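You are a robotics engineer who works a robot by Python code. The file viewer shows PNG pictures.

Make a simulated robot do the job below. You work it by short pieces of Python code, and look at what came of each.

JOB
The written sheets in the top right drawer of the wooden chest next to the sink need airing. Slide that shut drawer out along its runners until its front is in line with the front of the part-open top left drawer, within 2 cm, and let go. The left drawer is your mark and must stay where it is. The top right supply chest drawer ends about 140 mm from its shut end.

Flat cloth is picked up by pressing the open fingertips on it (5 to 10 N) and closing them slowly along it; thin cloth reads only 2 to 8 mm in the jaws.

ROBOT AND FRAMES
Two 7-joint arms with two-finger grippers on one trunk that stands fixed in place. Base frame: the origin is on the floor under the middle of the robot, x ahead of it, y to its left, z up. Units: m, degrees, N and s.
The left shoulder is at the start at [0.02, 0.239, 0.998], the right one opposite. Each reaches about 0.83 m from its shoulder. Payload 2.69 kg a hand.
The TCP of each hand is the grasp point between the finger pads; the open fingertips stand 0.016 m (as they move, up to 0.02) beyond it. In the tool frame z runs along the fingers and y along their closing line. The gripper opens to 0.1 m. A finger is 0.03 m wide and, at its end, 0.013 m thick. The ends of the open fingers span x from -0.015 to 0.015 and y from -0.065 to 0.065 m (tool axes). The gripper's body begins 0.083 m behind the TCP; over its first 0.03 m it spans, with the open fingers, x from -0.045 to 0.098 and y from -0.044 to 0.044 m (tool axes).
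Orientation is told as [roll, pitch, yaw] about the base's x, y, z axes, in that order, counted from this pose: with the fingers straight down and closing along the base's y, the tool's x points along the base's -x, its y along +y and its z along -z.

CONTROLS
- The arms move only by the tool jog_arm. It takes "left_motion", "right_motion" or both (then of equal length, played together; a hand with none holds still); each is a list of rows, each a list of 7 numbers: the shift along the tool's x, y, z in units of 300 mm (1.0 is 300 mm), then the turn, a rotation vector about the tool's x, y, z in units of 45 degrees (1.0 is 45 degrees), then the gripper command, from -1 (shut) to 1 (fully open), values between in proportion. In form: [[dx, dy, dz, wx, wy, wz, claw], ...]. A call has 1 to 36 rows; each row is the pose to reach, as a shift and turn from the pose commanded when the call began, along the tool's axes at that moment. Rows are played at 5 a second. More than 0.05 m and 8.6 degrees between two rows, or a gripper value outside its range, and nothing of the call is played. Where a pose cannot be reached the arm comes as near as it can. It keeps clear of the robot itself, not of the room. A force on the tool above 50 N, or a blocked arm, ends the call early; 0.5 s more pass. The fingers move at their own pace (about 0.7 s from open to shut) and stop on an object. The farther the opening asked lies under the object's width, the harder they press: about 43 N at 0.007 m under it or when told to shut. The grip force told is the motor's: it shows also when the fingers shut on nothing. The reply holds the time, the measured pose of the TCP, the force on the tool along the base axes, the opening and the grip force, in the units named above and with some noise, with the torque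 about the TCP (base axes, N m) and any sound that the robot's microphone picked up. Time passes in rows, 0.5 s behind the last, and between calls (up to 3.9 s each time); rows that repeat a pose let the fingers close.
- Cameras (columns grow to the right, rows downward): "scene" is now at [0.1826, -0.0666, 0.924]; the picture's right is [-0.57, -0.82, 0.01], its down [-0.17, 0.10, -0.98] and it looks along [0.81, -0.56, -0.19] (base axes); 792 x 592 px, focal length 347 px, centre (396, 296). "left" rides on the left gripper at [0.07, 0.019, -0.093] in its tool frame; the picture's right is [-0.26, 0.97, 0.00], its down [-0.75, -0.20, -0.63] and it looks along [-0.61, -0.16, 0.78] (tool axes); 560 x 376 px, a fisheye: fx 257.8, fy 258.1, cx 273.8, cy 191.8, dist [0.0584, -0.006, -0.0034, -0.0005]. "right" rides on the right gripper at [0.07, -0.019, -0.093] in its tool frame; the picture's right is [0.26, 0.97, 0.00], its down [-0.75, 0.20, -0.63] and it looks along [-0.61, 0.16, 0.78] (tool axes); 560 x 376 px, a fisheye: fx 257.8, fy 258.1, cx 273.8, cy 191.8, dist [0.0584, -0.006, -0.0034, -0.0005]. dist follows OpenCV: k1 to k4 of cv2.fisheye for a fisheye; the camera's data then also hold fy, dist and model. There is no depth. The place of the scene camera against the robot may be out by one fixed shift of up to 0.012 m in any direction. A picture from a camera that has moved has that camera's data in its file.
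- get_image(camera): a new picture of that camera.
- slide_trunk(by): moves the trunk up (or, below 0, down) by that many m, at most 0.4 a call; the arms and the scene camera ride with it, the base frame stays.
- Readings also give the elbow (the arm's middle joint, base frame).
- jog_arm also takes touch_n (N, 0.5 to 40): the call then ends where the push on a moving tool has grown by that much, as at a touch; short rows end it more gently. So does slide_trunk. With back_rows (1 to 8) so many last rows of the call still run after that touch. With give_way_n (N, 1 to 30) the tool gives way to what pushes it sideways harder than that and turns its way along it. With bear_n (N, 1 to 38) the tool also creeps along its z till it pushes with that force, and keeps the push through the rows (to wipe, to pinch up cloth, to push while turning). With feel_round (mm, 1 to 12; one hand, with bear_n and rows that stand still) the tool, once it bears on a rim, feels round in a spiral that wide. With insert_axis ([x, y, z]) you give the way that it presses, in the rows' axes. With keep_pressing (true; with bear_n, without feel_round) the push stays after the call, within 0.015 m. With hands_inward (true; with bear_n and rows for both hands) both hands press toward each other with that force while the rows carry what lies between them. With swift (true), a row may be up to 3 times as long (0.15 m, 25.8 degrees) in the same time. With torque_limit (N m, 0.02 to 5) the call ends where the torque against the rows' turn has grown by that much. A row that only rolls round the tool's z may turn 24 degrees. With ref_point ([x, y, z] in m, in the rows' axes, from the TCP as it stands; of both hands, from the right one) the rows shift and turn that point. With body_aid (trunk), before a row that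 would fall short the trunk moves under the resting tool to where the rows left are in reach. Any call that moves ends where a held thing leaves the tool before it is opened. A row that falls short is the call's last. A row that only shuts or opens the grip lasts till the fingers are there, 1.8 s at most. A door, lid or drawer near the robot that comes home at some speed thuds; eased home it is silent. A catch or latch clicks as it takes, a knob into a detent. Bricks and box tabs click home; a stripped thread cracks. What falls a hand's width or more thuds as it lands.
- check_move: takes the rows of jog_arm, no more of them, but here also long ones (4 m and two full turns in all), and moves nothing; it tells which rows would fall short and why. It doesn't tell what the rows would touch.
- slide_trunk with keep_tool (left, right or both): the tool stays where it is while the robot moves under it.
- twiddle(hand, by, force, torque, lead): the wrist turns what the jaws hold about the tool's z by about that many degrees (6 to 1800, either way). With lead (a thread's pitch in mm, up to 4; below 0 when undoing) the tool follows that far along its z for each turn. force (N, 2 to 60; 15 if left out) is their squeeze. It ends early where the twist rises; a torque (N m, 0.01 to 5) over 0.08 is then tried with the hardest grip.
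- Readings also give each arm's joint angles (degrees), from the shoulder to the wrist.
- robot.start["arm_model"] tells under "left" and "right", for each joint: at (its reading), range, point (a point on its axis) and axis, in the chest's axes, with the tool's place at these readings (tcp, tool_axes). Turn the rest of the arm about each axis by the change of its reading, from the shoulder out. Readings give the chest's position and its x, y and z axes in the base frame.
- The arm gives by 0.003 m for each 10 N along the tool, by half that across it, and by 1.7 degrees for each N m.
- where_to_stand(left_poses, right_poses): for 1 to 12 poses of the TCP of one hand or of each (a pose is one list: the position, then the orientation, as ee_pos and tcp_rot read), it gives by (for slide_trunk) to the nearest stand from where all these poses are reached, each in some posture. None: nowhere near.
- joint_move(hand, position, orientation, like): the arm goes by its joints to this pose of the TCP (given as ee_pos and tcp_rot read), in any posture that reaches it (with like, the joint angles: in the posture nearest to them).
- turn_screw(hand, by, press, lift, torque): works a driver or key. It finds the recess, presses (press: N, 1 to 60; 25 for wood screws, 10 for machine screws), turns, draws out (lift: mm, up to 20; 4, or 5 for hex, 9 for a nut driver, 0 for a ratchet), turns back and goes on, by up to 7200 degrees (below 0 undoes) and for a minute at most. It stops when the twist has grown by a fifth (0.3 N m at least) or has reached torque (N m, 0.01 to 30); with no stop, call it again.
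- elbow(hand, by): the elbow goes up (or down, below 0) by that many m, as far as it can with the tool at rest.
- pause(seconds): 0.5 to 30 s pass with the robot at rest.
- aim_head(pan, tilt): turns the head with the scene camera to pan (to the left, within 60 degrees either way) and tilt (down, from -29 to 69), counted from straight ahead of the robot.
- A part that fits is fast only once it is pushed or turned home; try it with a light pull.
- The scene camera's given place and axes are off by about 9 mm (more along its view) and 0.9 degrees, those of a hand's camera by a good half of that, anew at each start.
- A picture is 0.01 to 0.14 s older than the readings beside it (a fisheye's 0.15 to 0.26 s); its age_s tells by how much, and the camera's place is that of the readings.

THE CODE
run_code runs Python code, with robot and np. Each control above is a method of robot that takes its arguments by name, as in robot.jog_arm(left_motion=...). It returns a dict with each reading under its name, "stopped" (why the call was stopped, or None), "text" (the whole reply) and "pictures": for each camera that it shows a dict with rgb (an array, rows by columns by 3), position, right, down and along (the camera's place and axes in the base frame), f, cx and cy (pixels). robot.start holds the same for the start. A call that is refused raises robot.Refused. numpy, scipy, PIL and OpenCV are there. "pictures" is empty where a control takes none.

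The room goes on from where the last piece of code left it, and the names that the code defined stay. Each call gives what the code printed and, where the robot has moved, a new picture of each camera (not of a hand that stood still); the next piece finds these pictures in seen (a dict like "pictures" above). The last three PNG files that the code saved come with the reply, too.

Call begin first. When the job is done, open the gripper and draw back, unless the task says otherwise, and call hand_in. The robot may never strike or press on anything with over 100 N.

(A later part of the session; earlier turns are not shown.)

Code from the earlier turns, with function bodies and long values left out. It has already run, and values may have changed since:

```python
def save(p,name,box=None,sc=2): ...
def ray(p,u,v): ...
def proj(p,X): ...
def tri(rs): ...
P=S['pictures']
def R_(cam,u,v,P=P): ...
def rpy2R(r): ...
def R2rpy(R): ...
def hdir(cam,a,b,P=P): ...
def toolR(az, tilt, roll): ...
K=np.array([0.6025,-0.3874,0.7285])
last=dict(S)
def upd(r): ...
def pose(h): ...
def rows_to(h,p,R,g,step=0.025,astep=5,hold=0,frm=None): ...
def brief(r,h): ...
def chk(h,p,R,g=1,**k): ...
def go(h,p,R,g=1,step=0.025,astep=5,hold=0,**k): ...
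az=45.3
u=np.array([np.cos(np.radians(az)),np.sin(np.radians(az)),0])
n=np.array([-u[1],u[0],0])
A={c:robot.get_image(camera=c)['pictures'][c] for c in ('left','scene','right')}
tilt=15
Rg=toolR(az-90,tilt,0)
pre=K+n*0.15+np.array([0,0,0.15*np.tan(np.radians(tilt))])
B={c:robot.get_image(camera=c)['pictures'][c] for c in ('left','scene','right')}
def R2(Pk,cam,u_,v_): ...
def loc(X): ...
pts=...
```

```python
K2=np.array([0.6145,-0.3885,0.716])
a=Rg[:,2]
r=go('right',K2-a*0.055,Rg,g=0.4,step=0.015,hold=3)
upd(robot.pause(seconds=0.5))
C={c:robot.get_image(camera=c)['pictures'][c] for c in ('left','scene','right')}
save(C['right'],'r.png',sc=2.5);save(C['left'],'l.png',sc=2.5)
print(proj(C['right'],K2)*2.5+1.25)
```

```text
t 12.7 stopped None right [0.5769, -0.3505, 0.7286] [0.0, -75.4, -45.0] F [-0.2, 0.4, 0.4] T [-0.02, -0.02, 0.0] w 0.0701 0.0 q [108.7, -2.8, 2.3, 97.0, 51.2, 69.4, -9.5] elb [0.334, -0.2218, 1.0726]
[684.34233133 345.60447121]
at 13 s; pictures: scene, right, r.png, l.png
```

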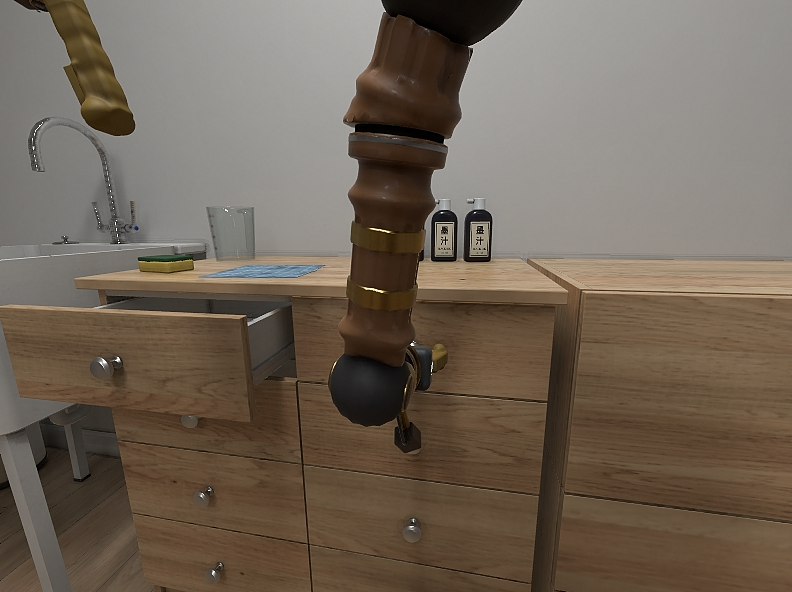

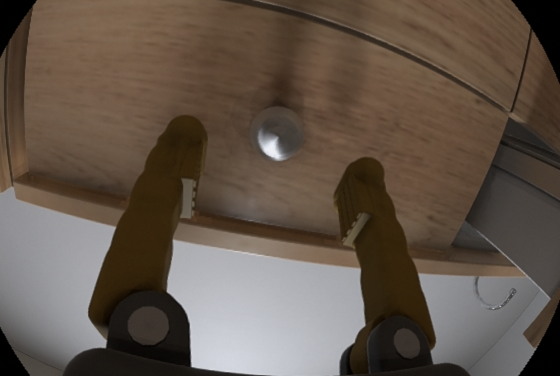

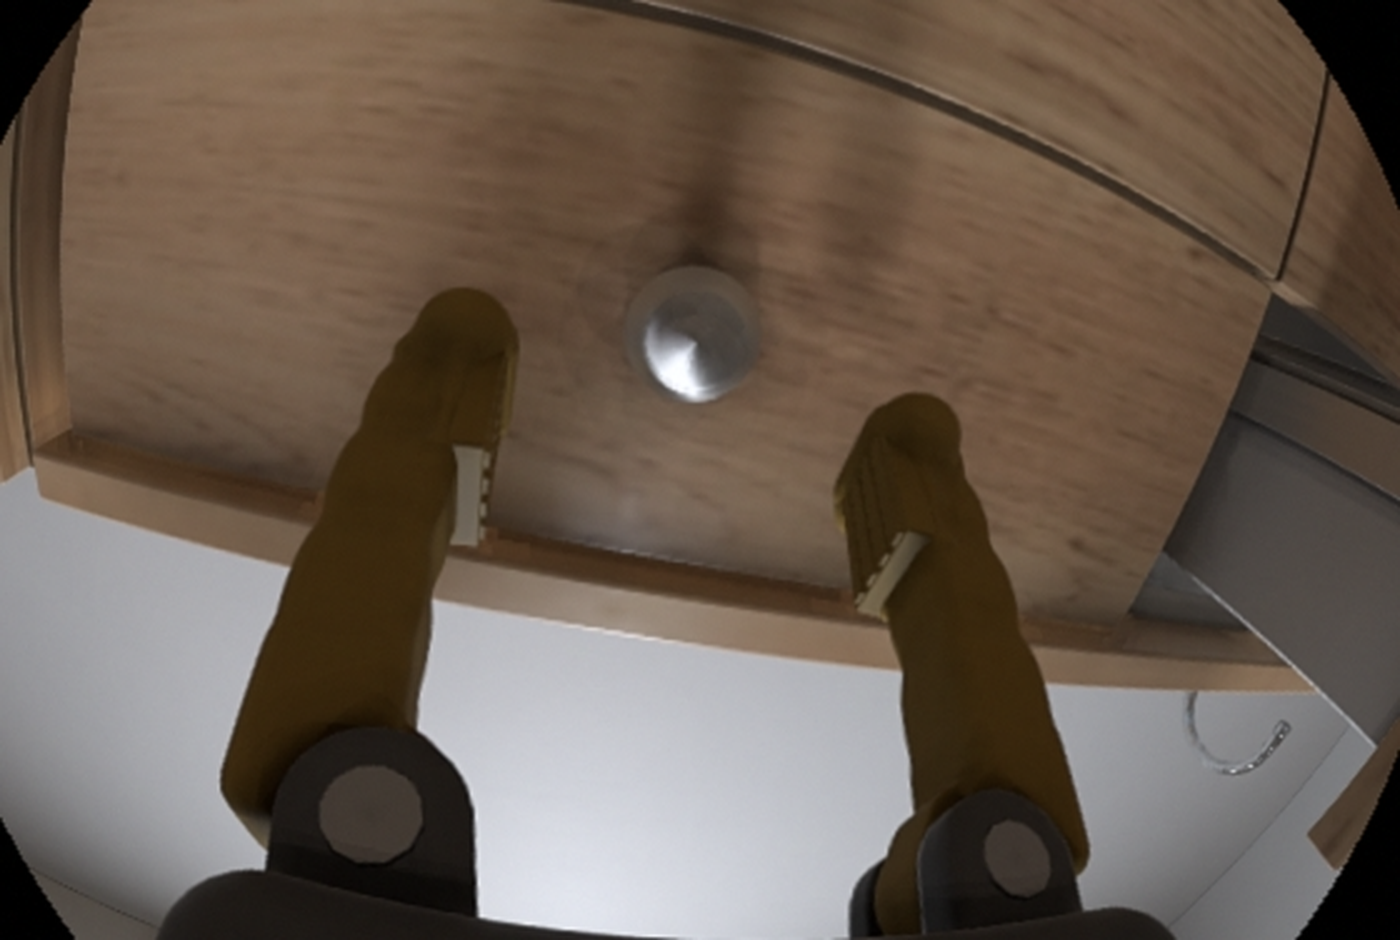

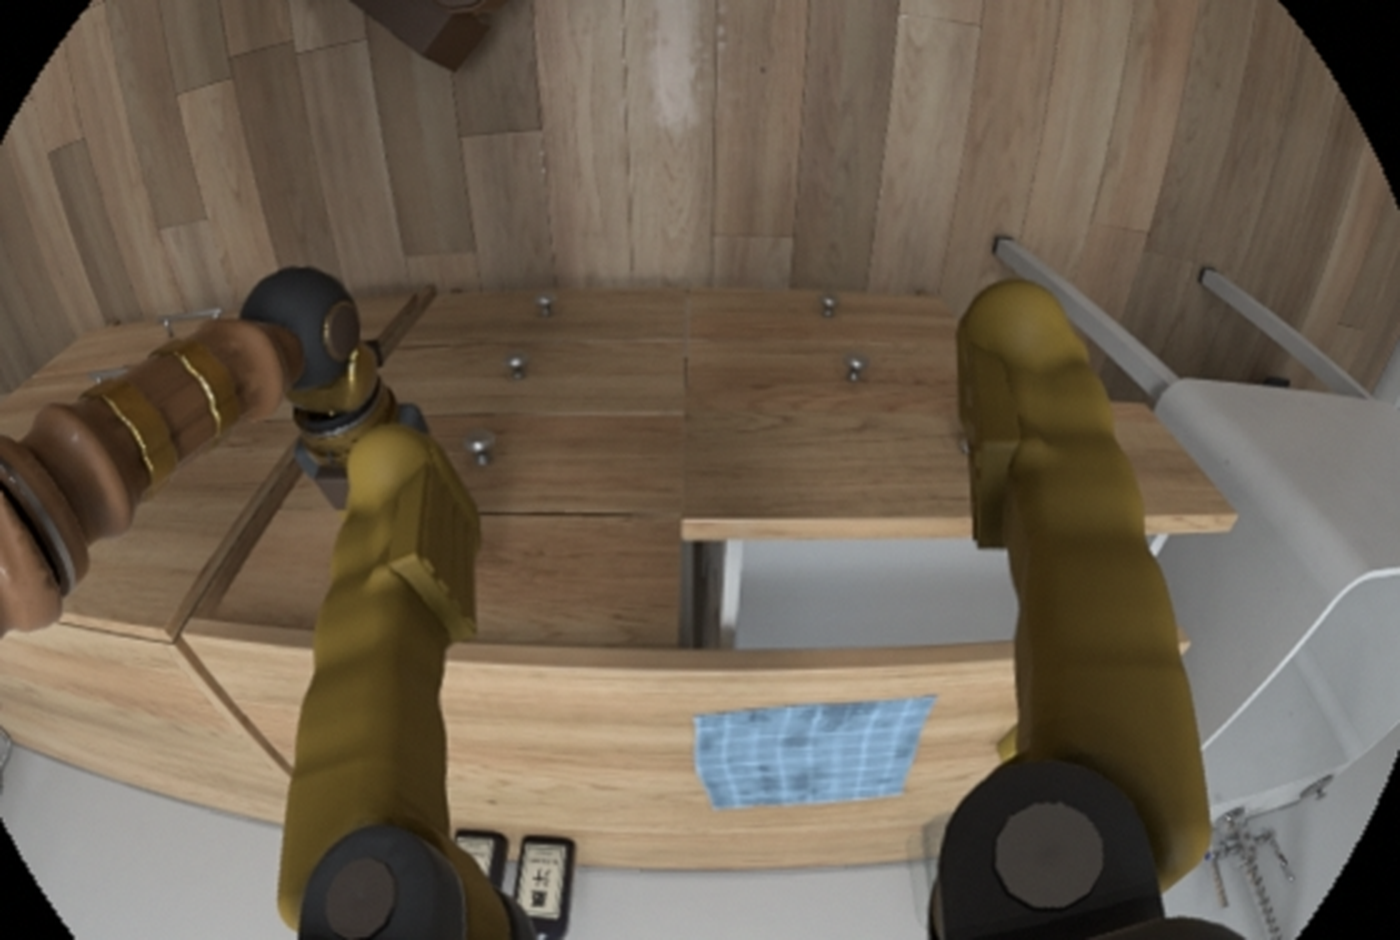

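```python
X,e=tri([R2(P,'right',571,606),R2(B,'right',713,192),R2(C,'right',694,334)]); print(X,loc(X),e)
X2,e=tri([R2(C,'right',1276,283),R2(B,'right',1139,182),R2(P,'right',689,668)]); print(X2,loc(X2),e)
o,d=R2(C,'right',694,334); K3=o+d*((X-o)@d); print(K3,loc(K3), np.linalg.norm(K3-o)*136/2.5/258)
r=go('right',K3-a*0.003,Rg,g=0.4,step=0.006,hold=2,touch_n=5)
upd(robot.pause(seconds=0.5))
D={c:robot.get_image(camera=c)['pictures'][c] for c in ('left','scene','right')}
save(D['right'],'r.png',sc=2.5)
print(proj(D['right'],K3)*2.5+1.25, proj(D['right'],last['right_ee_pos'])*2.5+1.25)
```

```text
[ 0.61430471 -0.38655679  0.71385023] [ 0.0089 -0.0078  0.7139] [0.0015, 0.0017, 0.0016]
[ 0.77933935 -0.24992762  0.63219976] [ 0.2221 -0.029   0.6322] [0.0024, 0.0023, 0.004]
[ 0.61463991 -0.38658231  0.71230591] [ 0.0091 -0.0081  0.7123] 0.03430215843811687
t 15.8 stopped None right [0.6127, -0.3837, 0.7145] [-0.1, -75.3, -44.6] F [0.1, 0.9, -0.4] T [-0.02, -0.02, 0.0] w 0.0701 0.0 q [104.4, 0.6, -0.3, 86.7, 48.5, 63.5, -12.8] elb [0.3407, -0.2427, 1.0526]
[681.01135579 448.95379008] [683.10521341 466.92506034]
at 16 s; pictures: scene, right, r.png
```

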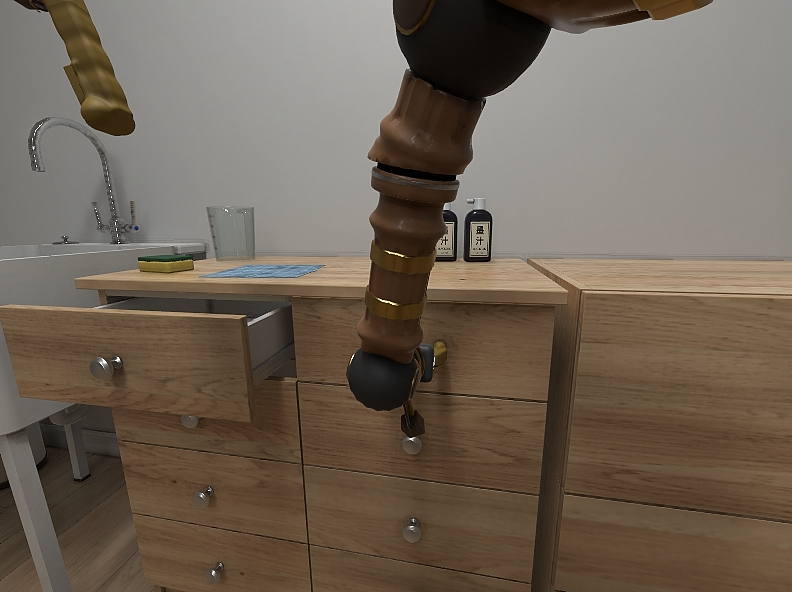

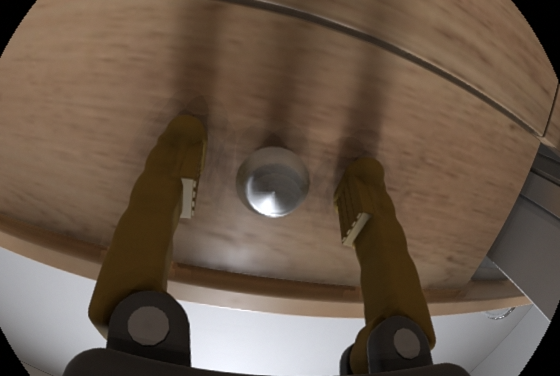

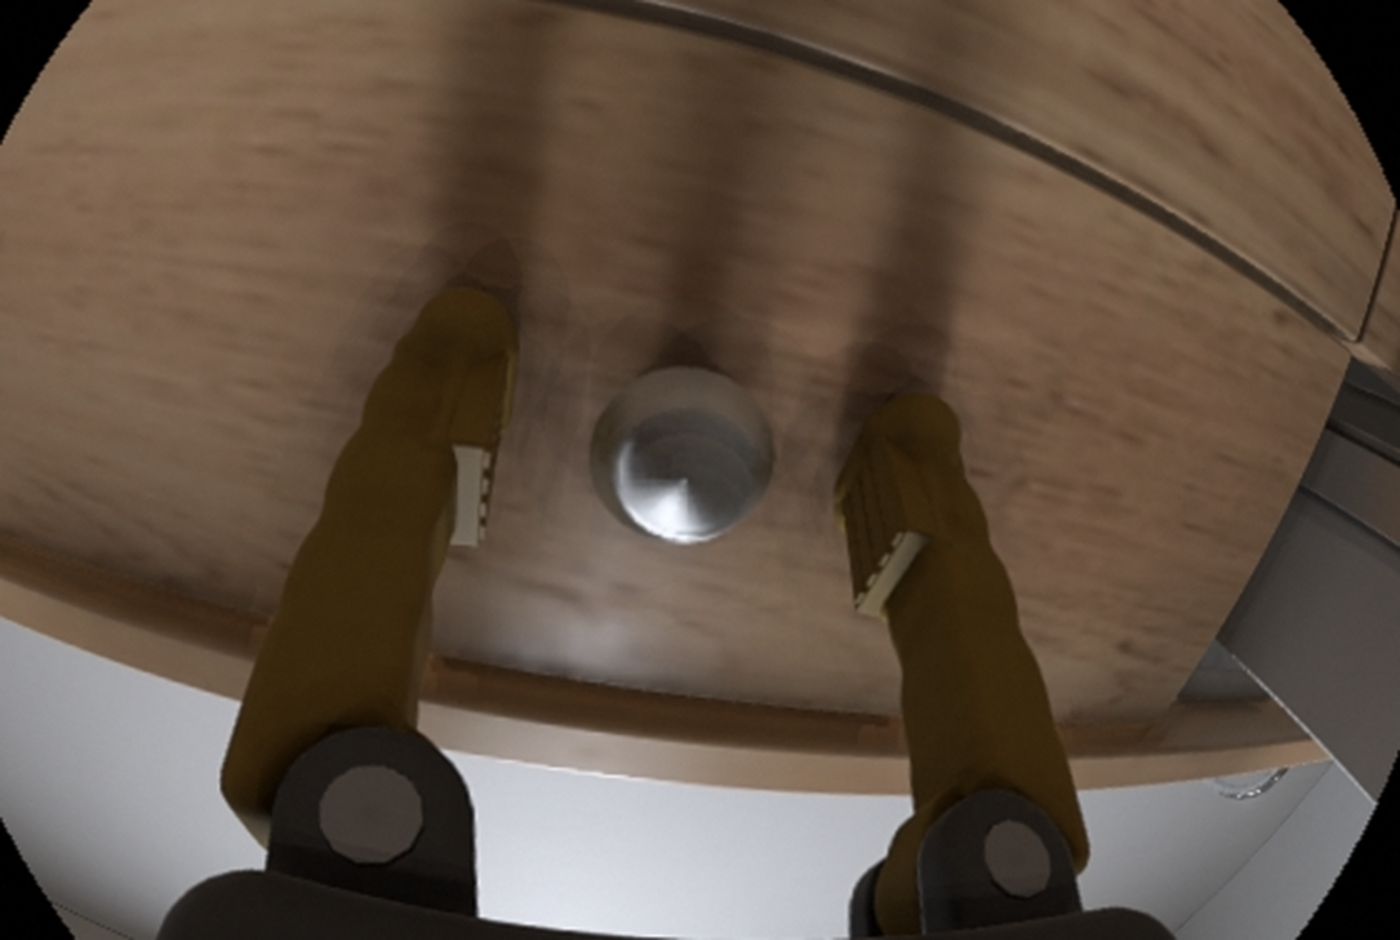

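```python
rows=[[0,0,0.001/0.3,0,0,0,g] for g in (0.2,0,-0.2,-0.35,-0.5,-1,-1,-1,-1)]
r=upd(robot.jog_arm(right_motion=rows)); brief(r,'right'); print(r['text'])
```

```text
t 18.8 stopped None right [0.6136, -0.3862, 0.715] [-0.2, -74.9, -44.3] F [-2.8, -0.3, 0.6] T [-0.03, 0.0, 0.03] w 0.0295 41.8 q [104.5, 0.9, -0.4, 86.6, 48.2, 63.1, -12.9] elb [0.3395, -0.2431, 1.049]
t: 18.8
left_ee_pos: [0.5487, 0.0005, 1.001]
left_tcp_rot: [-0.1, 0.4, -30.1]
left_ft_force: [-0.1, 0.2, -0.6]
left_mean force: [-0.12, -0.12, 0.09]
left_wrist_torque: [0.0, 0.03, -0.01]
left_grip_width: 0.0999
left_grip_force: 0.0
left_joint angles: [115.1, -4.1, 84.4, 40.3, 111.5, 103.8, -164.3]
left_elbow: [0.3121, 0.187, 1.1299]
right_ee_pos: [0.6136, -0.3862, 0.715]
right_tcp_rot: [-0.2, -74.9, -44.3]
right_ft_force: [-2.8, -0.3, 0.6]
right_mean force: [-1.11, -0.36, 0.21]
right_wrist_torque: [-0.03, 0.0, 0.03]
right_grip_width: 0.0295
right_grip_force: 41.8
right_joint angles: [104.5, 0.9, -0.4, 86.6, 48.2, 63.1, -12.9]
right_elbow: [0.3395, -0.2431, 1.049]
right joints allow a turn about the tool's z of: [270.0, -130.0]
trunk travel left (down, up): [-0.225, 0.465]
chest position: [0.0177, -0.0001, 0.9985]
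chest axes: [[0.9999, 0.0, -0.0172], [0.0, 1.0, 0.0], [0.0172, 0.0, 0.9999]]
head pan, tilt: [-34.5, 10.4]
at 19 s; pictures: scene, right
```

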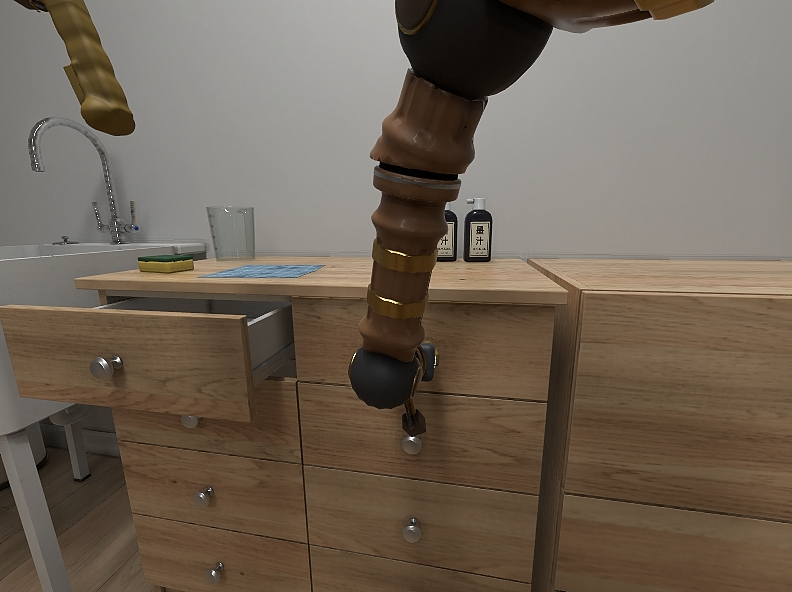

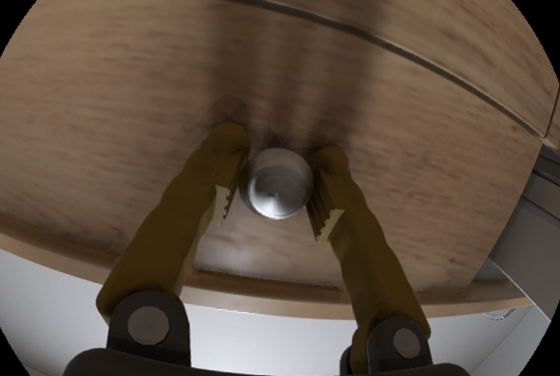

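```python
G0,_=pose('right')
r=go('right',G0+n*0.03,None,g=-1,step=0.003,hold=3,touch_n=25)
print(r['text']); print('pulled',(pose('right')[0]-G0)@n)
E={c:robot.get_image(camera=c)['pictures'][c] for c in ('left',)}
save(E['left'],'l.png',sc=2.5)
```

```text
t 21.6 stopped None right [0.5966, -0.3686, 0.7164] [-0.2, -75.2, -44.3] F [11.7, -6.8, 0.9] T [-0.06, 0.04, -0.09] w 0.0295 41.5 q [105.6, -0.9, 0.7, 91.3, 49.1, 66.5, -10.7] elb [0.3382, -0.2319, 1.0566]
t: 21.6
left_ee_pos: [0.5484, -0.0009, 0.9996]
left_tcp_rot: [-0.1, 0.4, -30.1]
left_ft_force: [0.5, 0.4, -0.4]
left_mean force: [0.3, -0.23, 0.2]
left_wrist_torque: [0.01, -0.03, 0.0]
left_grip_width: 0.0999
left_grip_force: 0.0
left_joint angles: [115.1, -4.1, 84.4, 40.4, 111.5, 103.8, -164.2]
left_elbow: [0.3121, 0.187, 1.1299]
right_ee_pos: [0.5966, -0.3686, 0.7164]
right_tcp_rot: [-0.2, -75.2, -44.3]
right_ft_force: [11.7, -6.8, 0.9]
right_mean force: [11.0, -6.27, 1.55]
right_wrist_torque: [-0.06, 0.04, -0.09]
right_grip_width: 0.0295
right_grip_force: 41.5
right_joint angles: [105.6, -0.9, 0.7, 91.3, 49.1, 66.5, -10.7]
right_elbow: [0.3382, -0.2319, 1.0566]
right joints allow a turn about the tool's z of: [270.0, -100.0]
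trunk travel left (down, up): [-0.225, 0.465]
chest position: [0.0182, -0.0015, 0.9994]
chest axes: [[0.9998, 0.0, -0.0182], [0.0, 1.0, 0.0005], [0.0182, -0.0005, 0.9998]]
head pan, tilt: [-34.5, 10.4]
pulled 0.024463337825305756
at 22 s; pictures: scene, right, l.png
```

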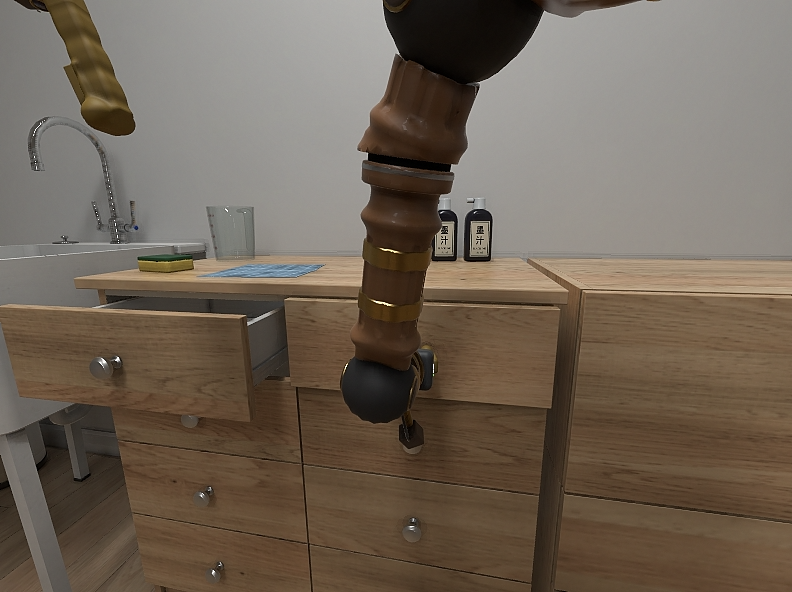

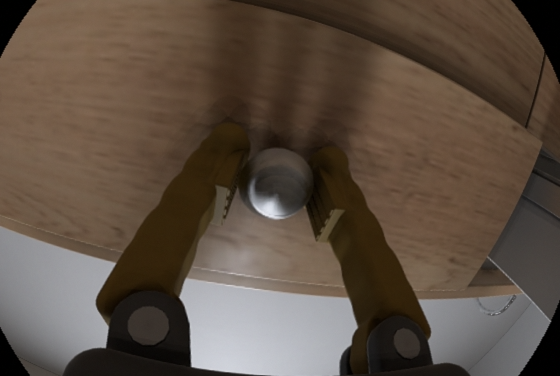

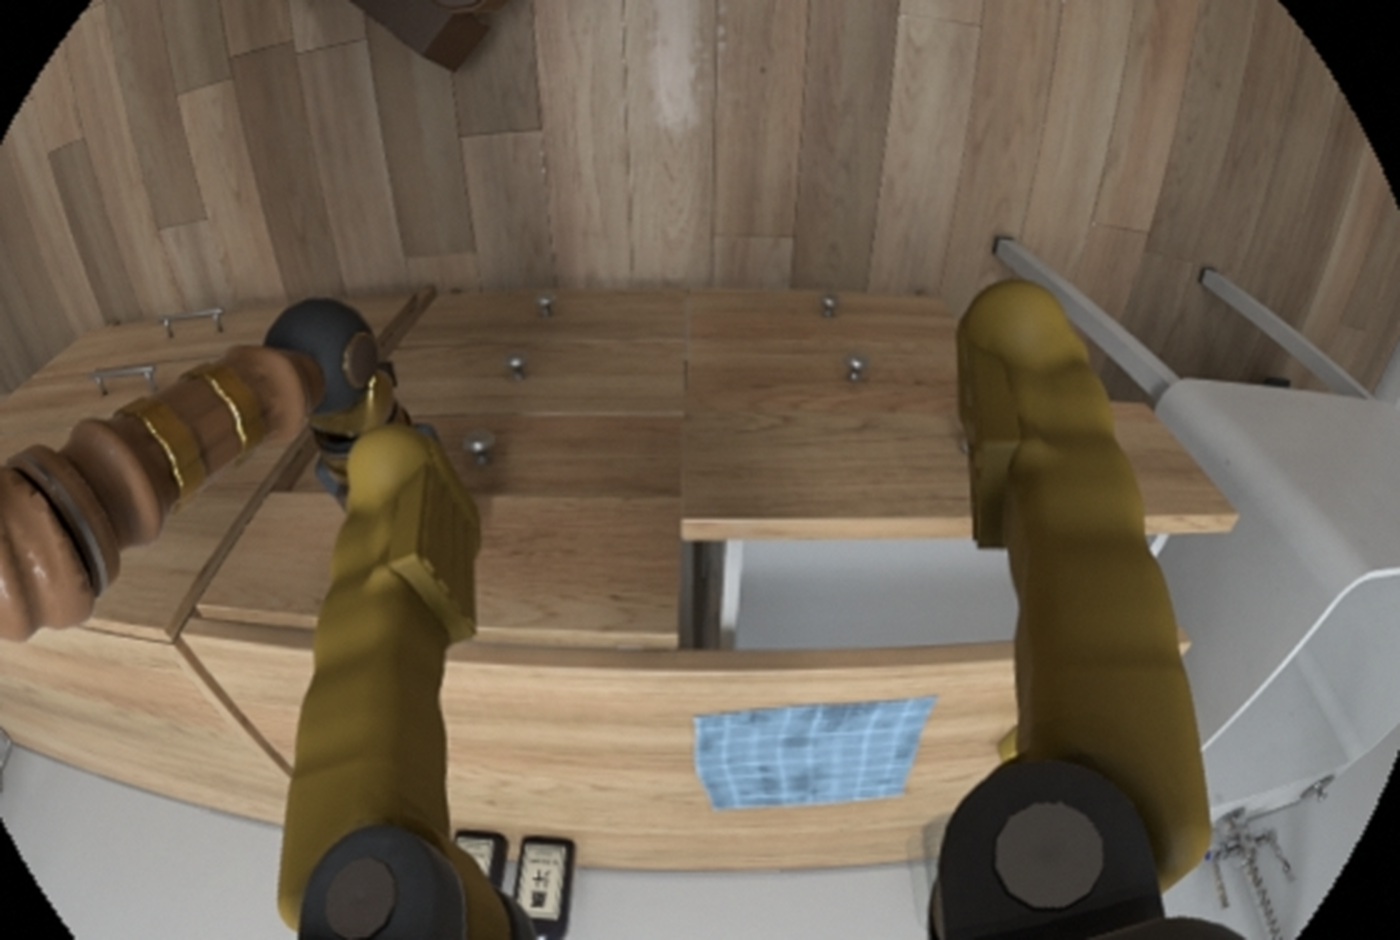

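```python
def pull(d,step=0.004,**k):
    p0,_=pose('right')
    r=go('right',p0+n*d,None,g=-1,step=step,hold=3,**k)
    print('mean',r.get('right_mean force'),'pulled',(pose('right')[0]-G0)@n,'side',(pose('right')[0]-G0)@u)
    return r
chk('right',pose('right')[0]+n*0.13,None,g=-1)
r=pull(0.09,touch_n=20)
E={c:robot.get_image(camera=c)['pictures'][c] for c in ('left',)}
save(E['left'],'l.png',sc=2.5)
```

```text
every row is in reach
t 26.9 stopped None right [0.5328, -0.3032, 0.7157] [-0.2, -75.2, -44.4] F [11.6, -5.9, 0.6] T [-0.05, 0.05, 0.01] w 0.0295 41.7 q [108.0, -7.6, 6.6, 104.4, 54.7, 77.1, -4.6] elb [0.3316, -0.1921, 1.0694]
mean [11.35, -5.93, 0.58] pulled 0.11581435782220957 side 0.002162064344369651
at 27 s; pictures: scene, right, l.png
```

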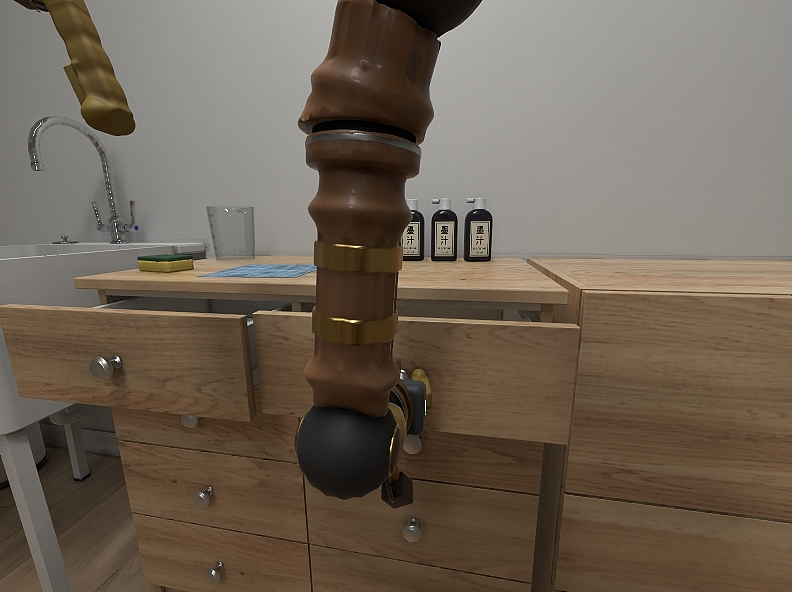

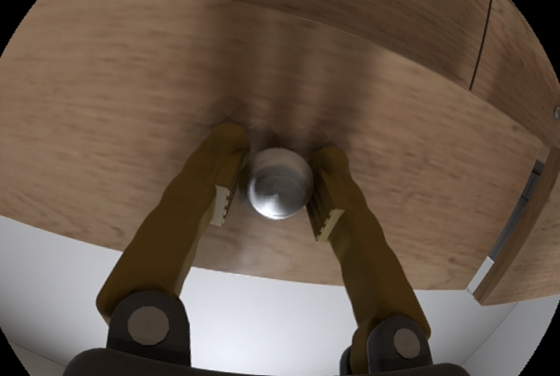

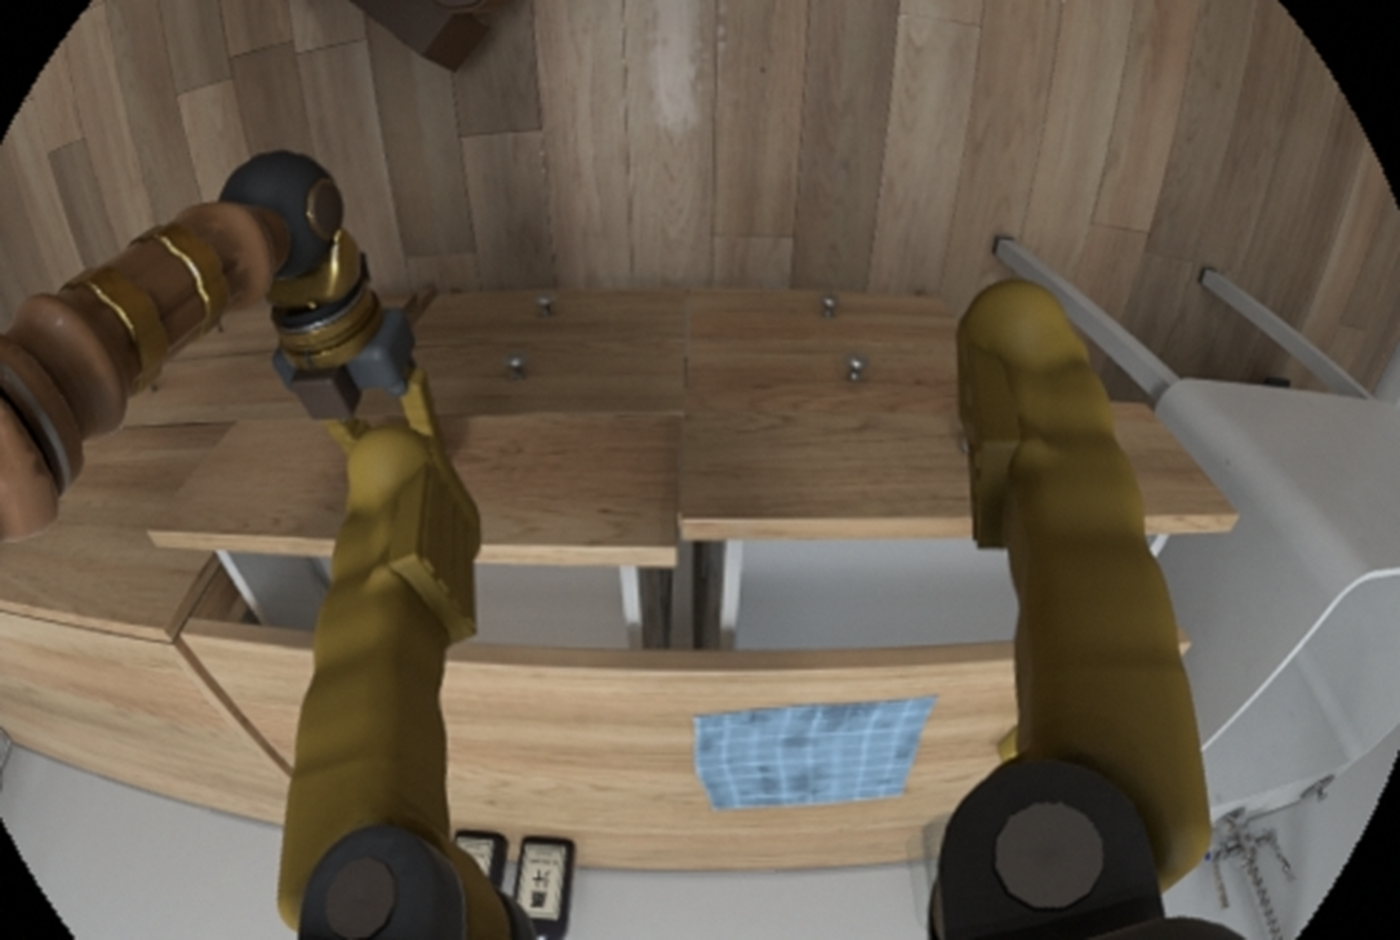

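```python
def onz(Pk,cam,u_,v_,z=0.793):
    o,d=R2(Pk,cam,u_,v_); return o+d*(z-o[2])/d[2]
l1=onz(E,'left',690,520); r1=onz(E,'left',670,548); l2=onz(E,'left',690,539); r2=onz(E,'left',670,565)
gap=((l1-r1)@n+(l2-r2)@n)/2; print(loc(l1),loc(r1),loc(l2),loc(r2),gap)
r=pull(min(gap,0.028),step=0.003,touch_n=12)
F={c:robot.get_image(camera=c)['pictures'][c] for c in ('left',)}
save(F['left'],'l.png',box=(180,160,380,280),sc=6)
```

```text
[0.2382 0.1074 0.793 ] [0.2251 0.0826 0.793 ] [0.2382 0.0908 0.793 ] [0.2247 0.0665 0.793 ] 0.02449571696857341
t 29.6 stopped None right [0.5153, -0.2876, 0.715] [-0.2, -75.2, -44.4] F [11.9, -6.9, -1.0] T [-0.04, 0.02, 0.07] w 0.0295 41.1 q [108.3, -9.5, 8.5, 107.0, 56.7, 79.7, -3.2] elb [0.3278, -0.1809, 1.0715]
mean [10.81, -6.03, -0.03] pulled 0.13922630597883087 side 0.0009411288376044689
at 30 s; pictures: scene, right, l.png
```

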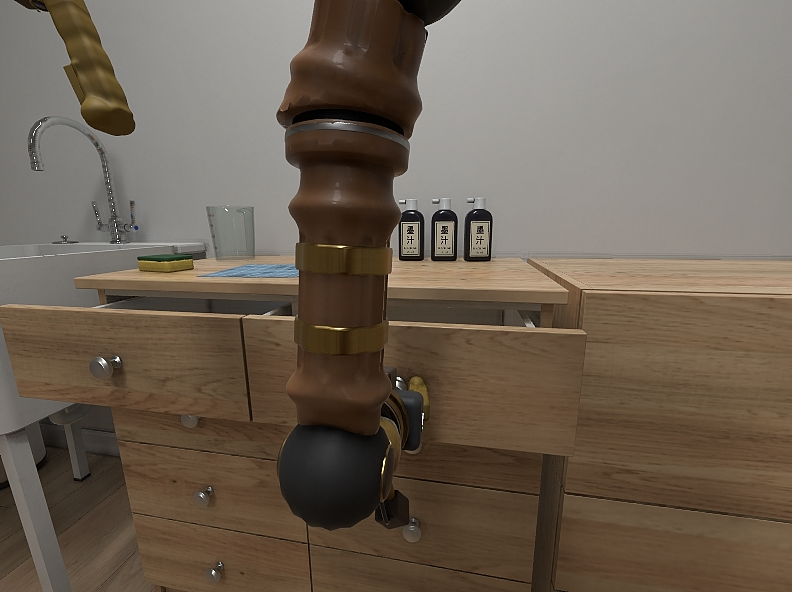

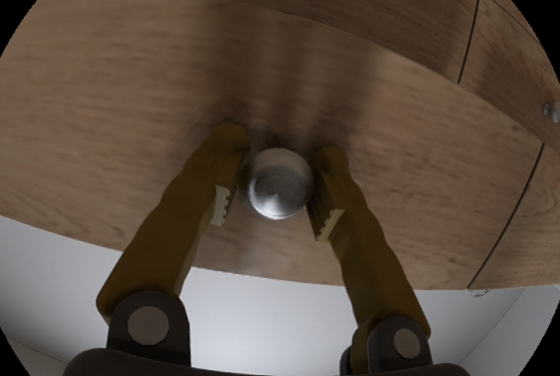

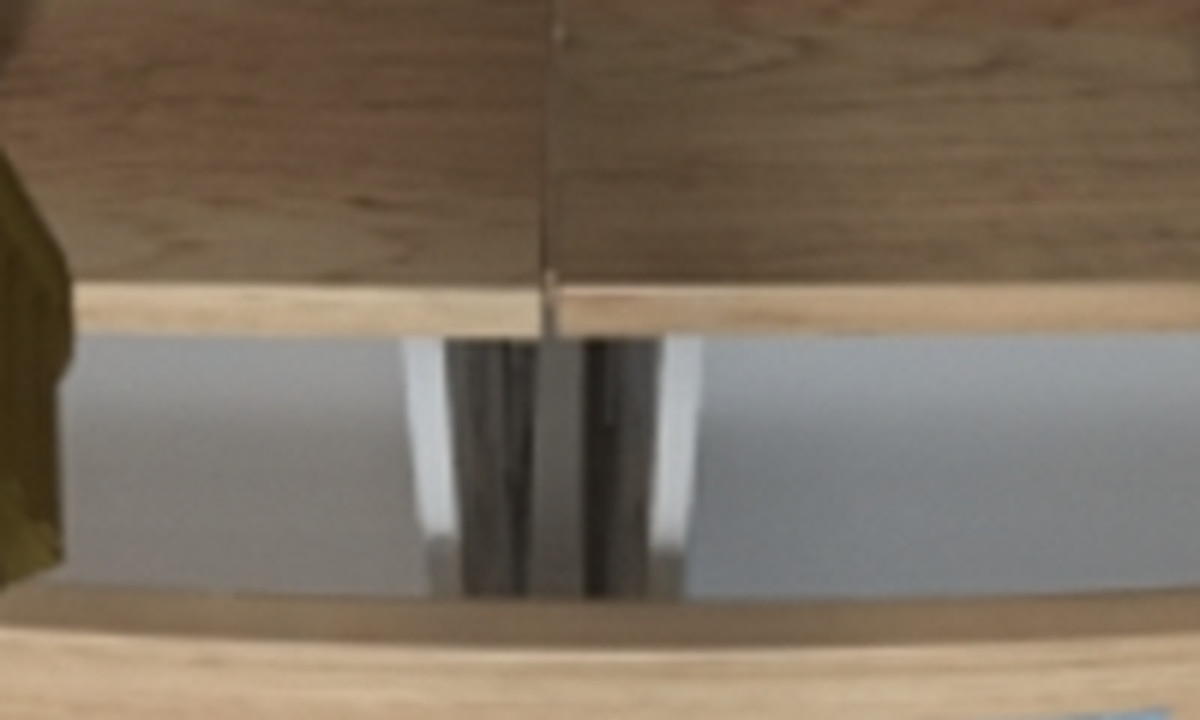

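```python
p0,_=pose('right')
r=go('right',p0-n*0.004,None,g=-1,step=0.002,hold=2)
r=upd(robot.jog_arm(right_motion=[[0,0,0,0,0,0,g] for g in (-0.4,-0.1,0.2,0.5,0.5,0.5)])); brief(r,'right')
p0,Rr=pose('right')
tgt=p0-Rr[:,2]*0.08
c=chk('right',tgt,None,g=0.5,step=0.01)
if r['right_grip_width']>0.06 and 'every row' in c['text']:
    r=go('right',tgt,None,g=0.5,step=0.01,hold=2,touch_n=8)
H={c:robot.get_image(camera=c)['pictures'][c] for c in ('left',)}
save(H['left'],'l.png',sc=2.5)
```

```text
t 30.4 stopped None right [0.5153, -0.2876, 0.715] [-0.2, -75.2, -44.4] F [5.9, -2.8, -0.1] T [-0.05, -0.02, 0.0] w 0.0295 41.5 q [108.3, -9.4, 8.5, 106.9, 56.7, 79.6, -3.2] elb [0.3296, -0.1824, 1.0683]
t 32.6 stopped None right [0.5155, -0.2868, 0.716] [-0.5, -75.1, -44.2] F [0.2, -0.9, -0.3] T [0.02, 0.0, 0.04] w 0.0744 0.0 q [108.5, -9.3, 8.5, 107.1, 56.6, 79.4, -3.3] elb [0.3316, -0.1831, 1.0717]
every row is in reach
t 36.4 stopped None right [0.4588, -0.231, 0.7385] [-0.5, -75.1, -44.2] F [0.0, -0.5, 0.2] T [-0.03, 0.01, -0.02] w 0.0744 0.0 q [111.3, -12.1, 19.3, 116.4, 63.4, 90.2, -1.2] elb [0.3215, -0.163, 1.0852]
at 36 s; pictures: scene, right, l.png
```

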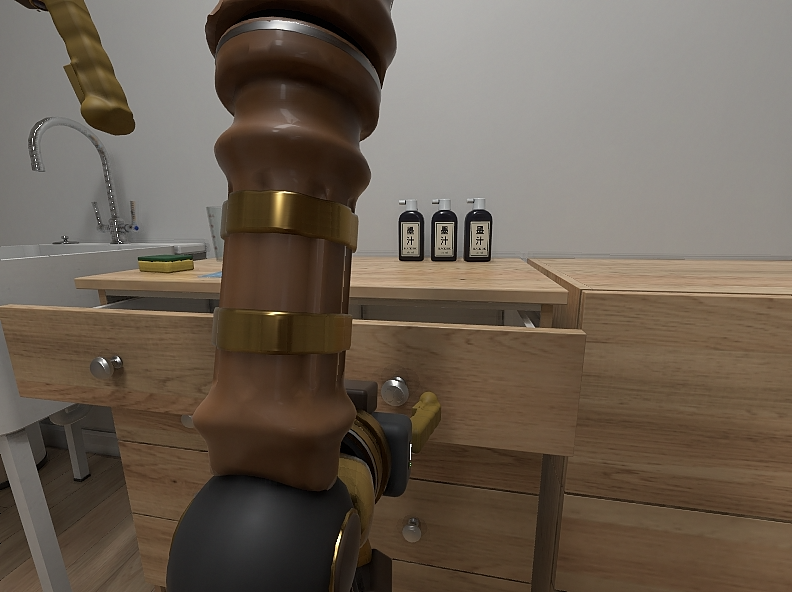

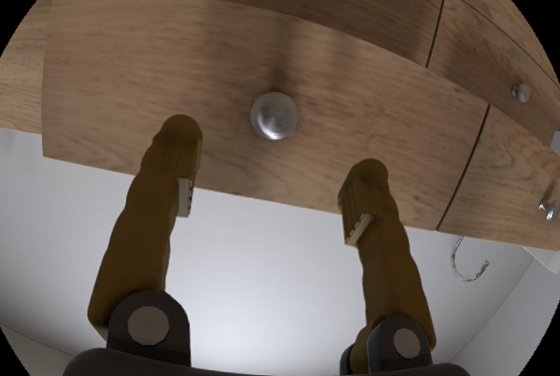

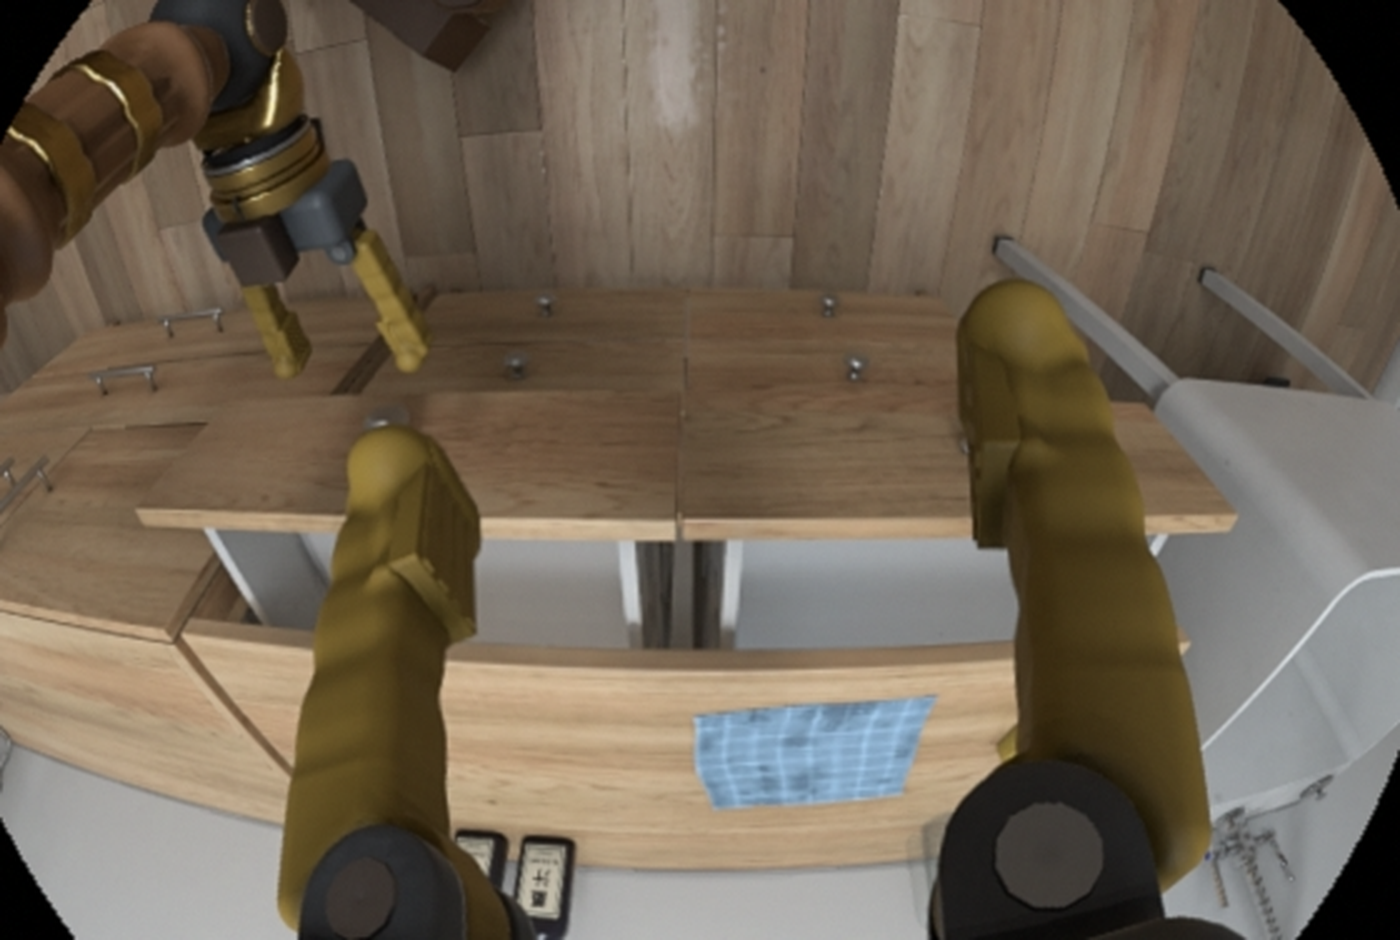

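```python
tgt=np.array([0.38,-0.29,0.92]); Rt=toolR(-30,60,0)
c=chk('right',tgt,Rt,g=1,step=0.015,astep=4)
if 'every row' in c['text']:
    r=go('right',tgt,Rt,g=1,step=0.015,astep=4,hold=2)
upd(robot.pause(seconds=4))
J={c:robot.get_image(camera=c)['pictures'][c] for c in ('left','scene')}
save(J['left'],'l.png',sc=2.5); save(J['scene'],'s.png',sc=2)
```

```text
every row is in reach
t 40.3 stopped None right [0.3778, -0.2927, 0.9111] [-0.3, -29.1, -29.8] F [0.2, 0.2, 0.5] T [0.01, -0.04, 0.0] w 0.0995 0.1 q [172.0, 29.7, 14.6, 139.4, 96.5, 47.2, -78.3] elb [0.0886, -0.3925, 1.2738]
at 44 s; pictures: scene, right, l.png, s.png
```

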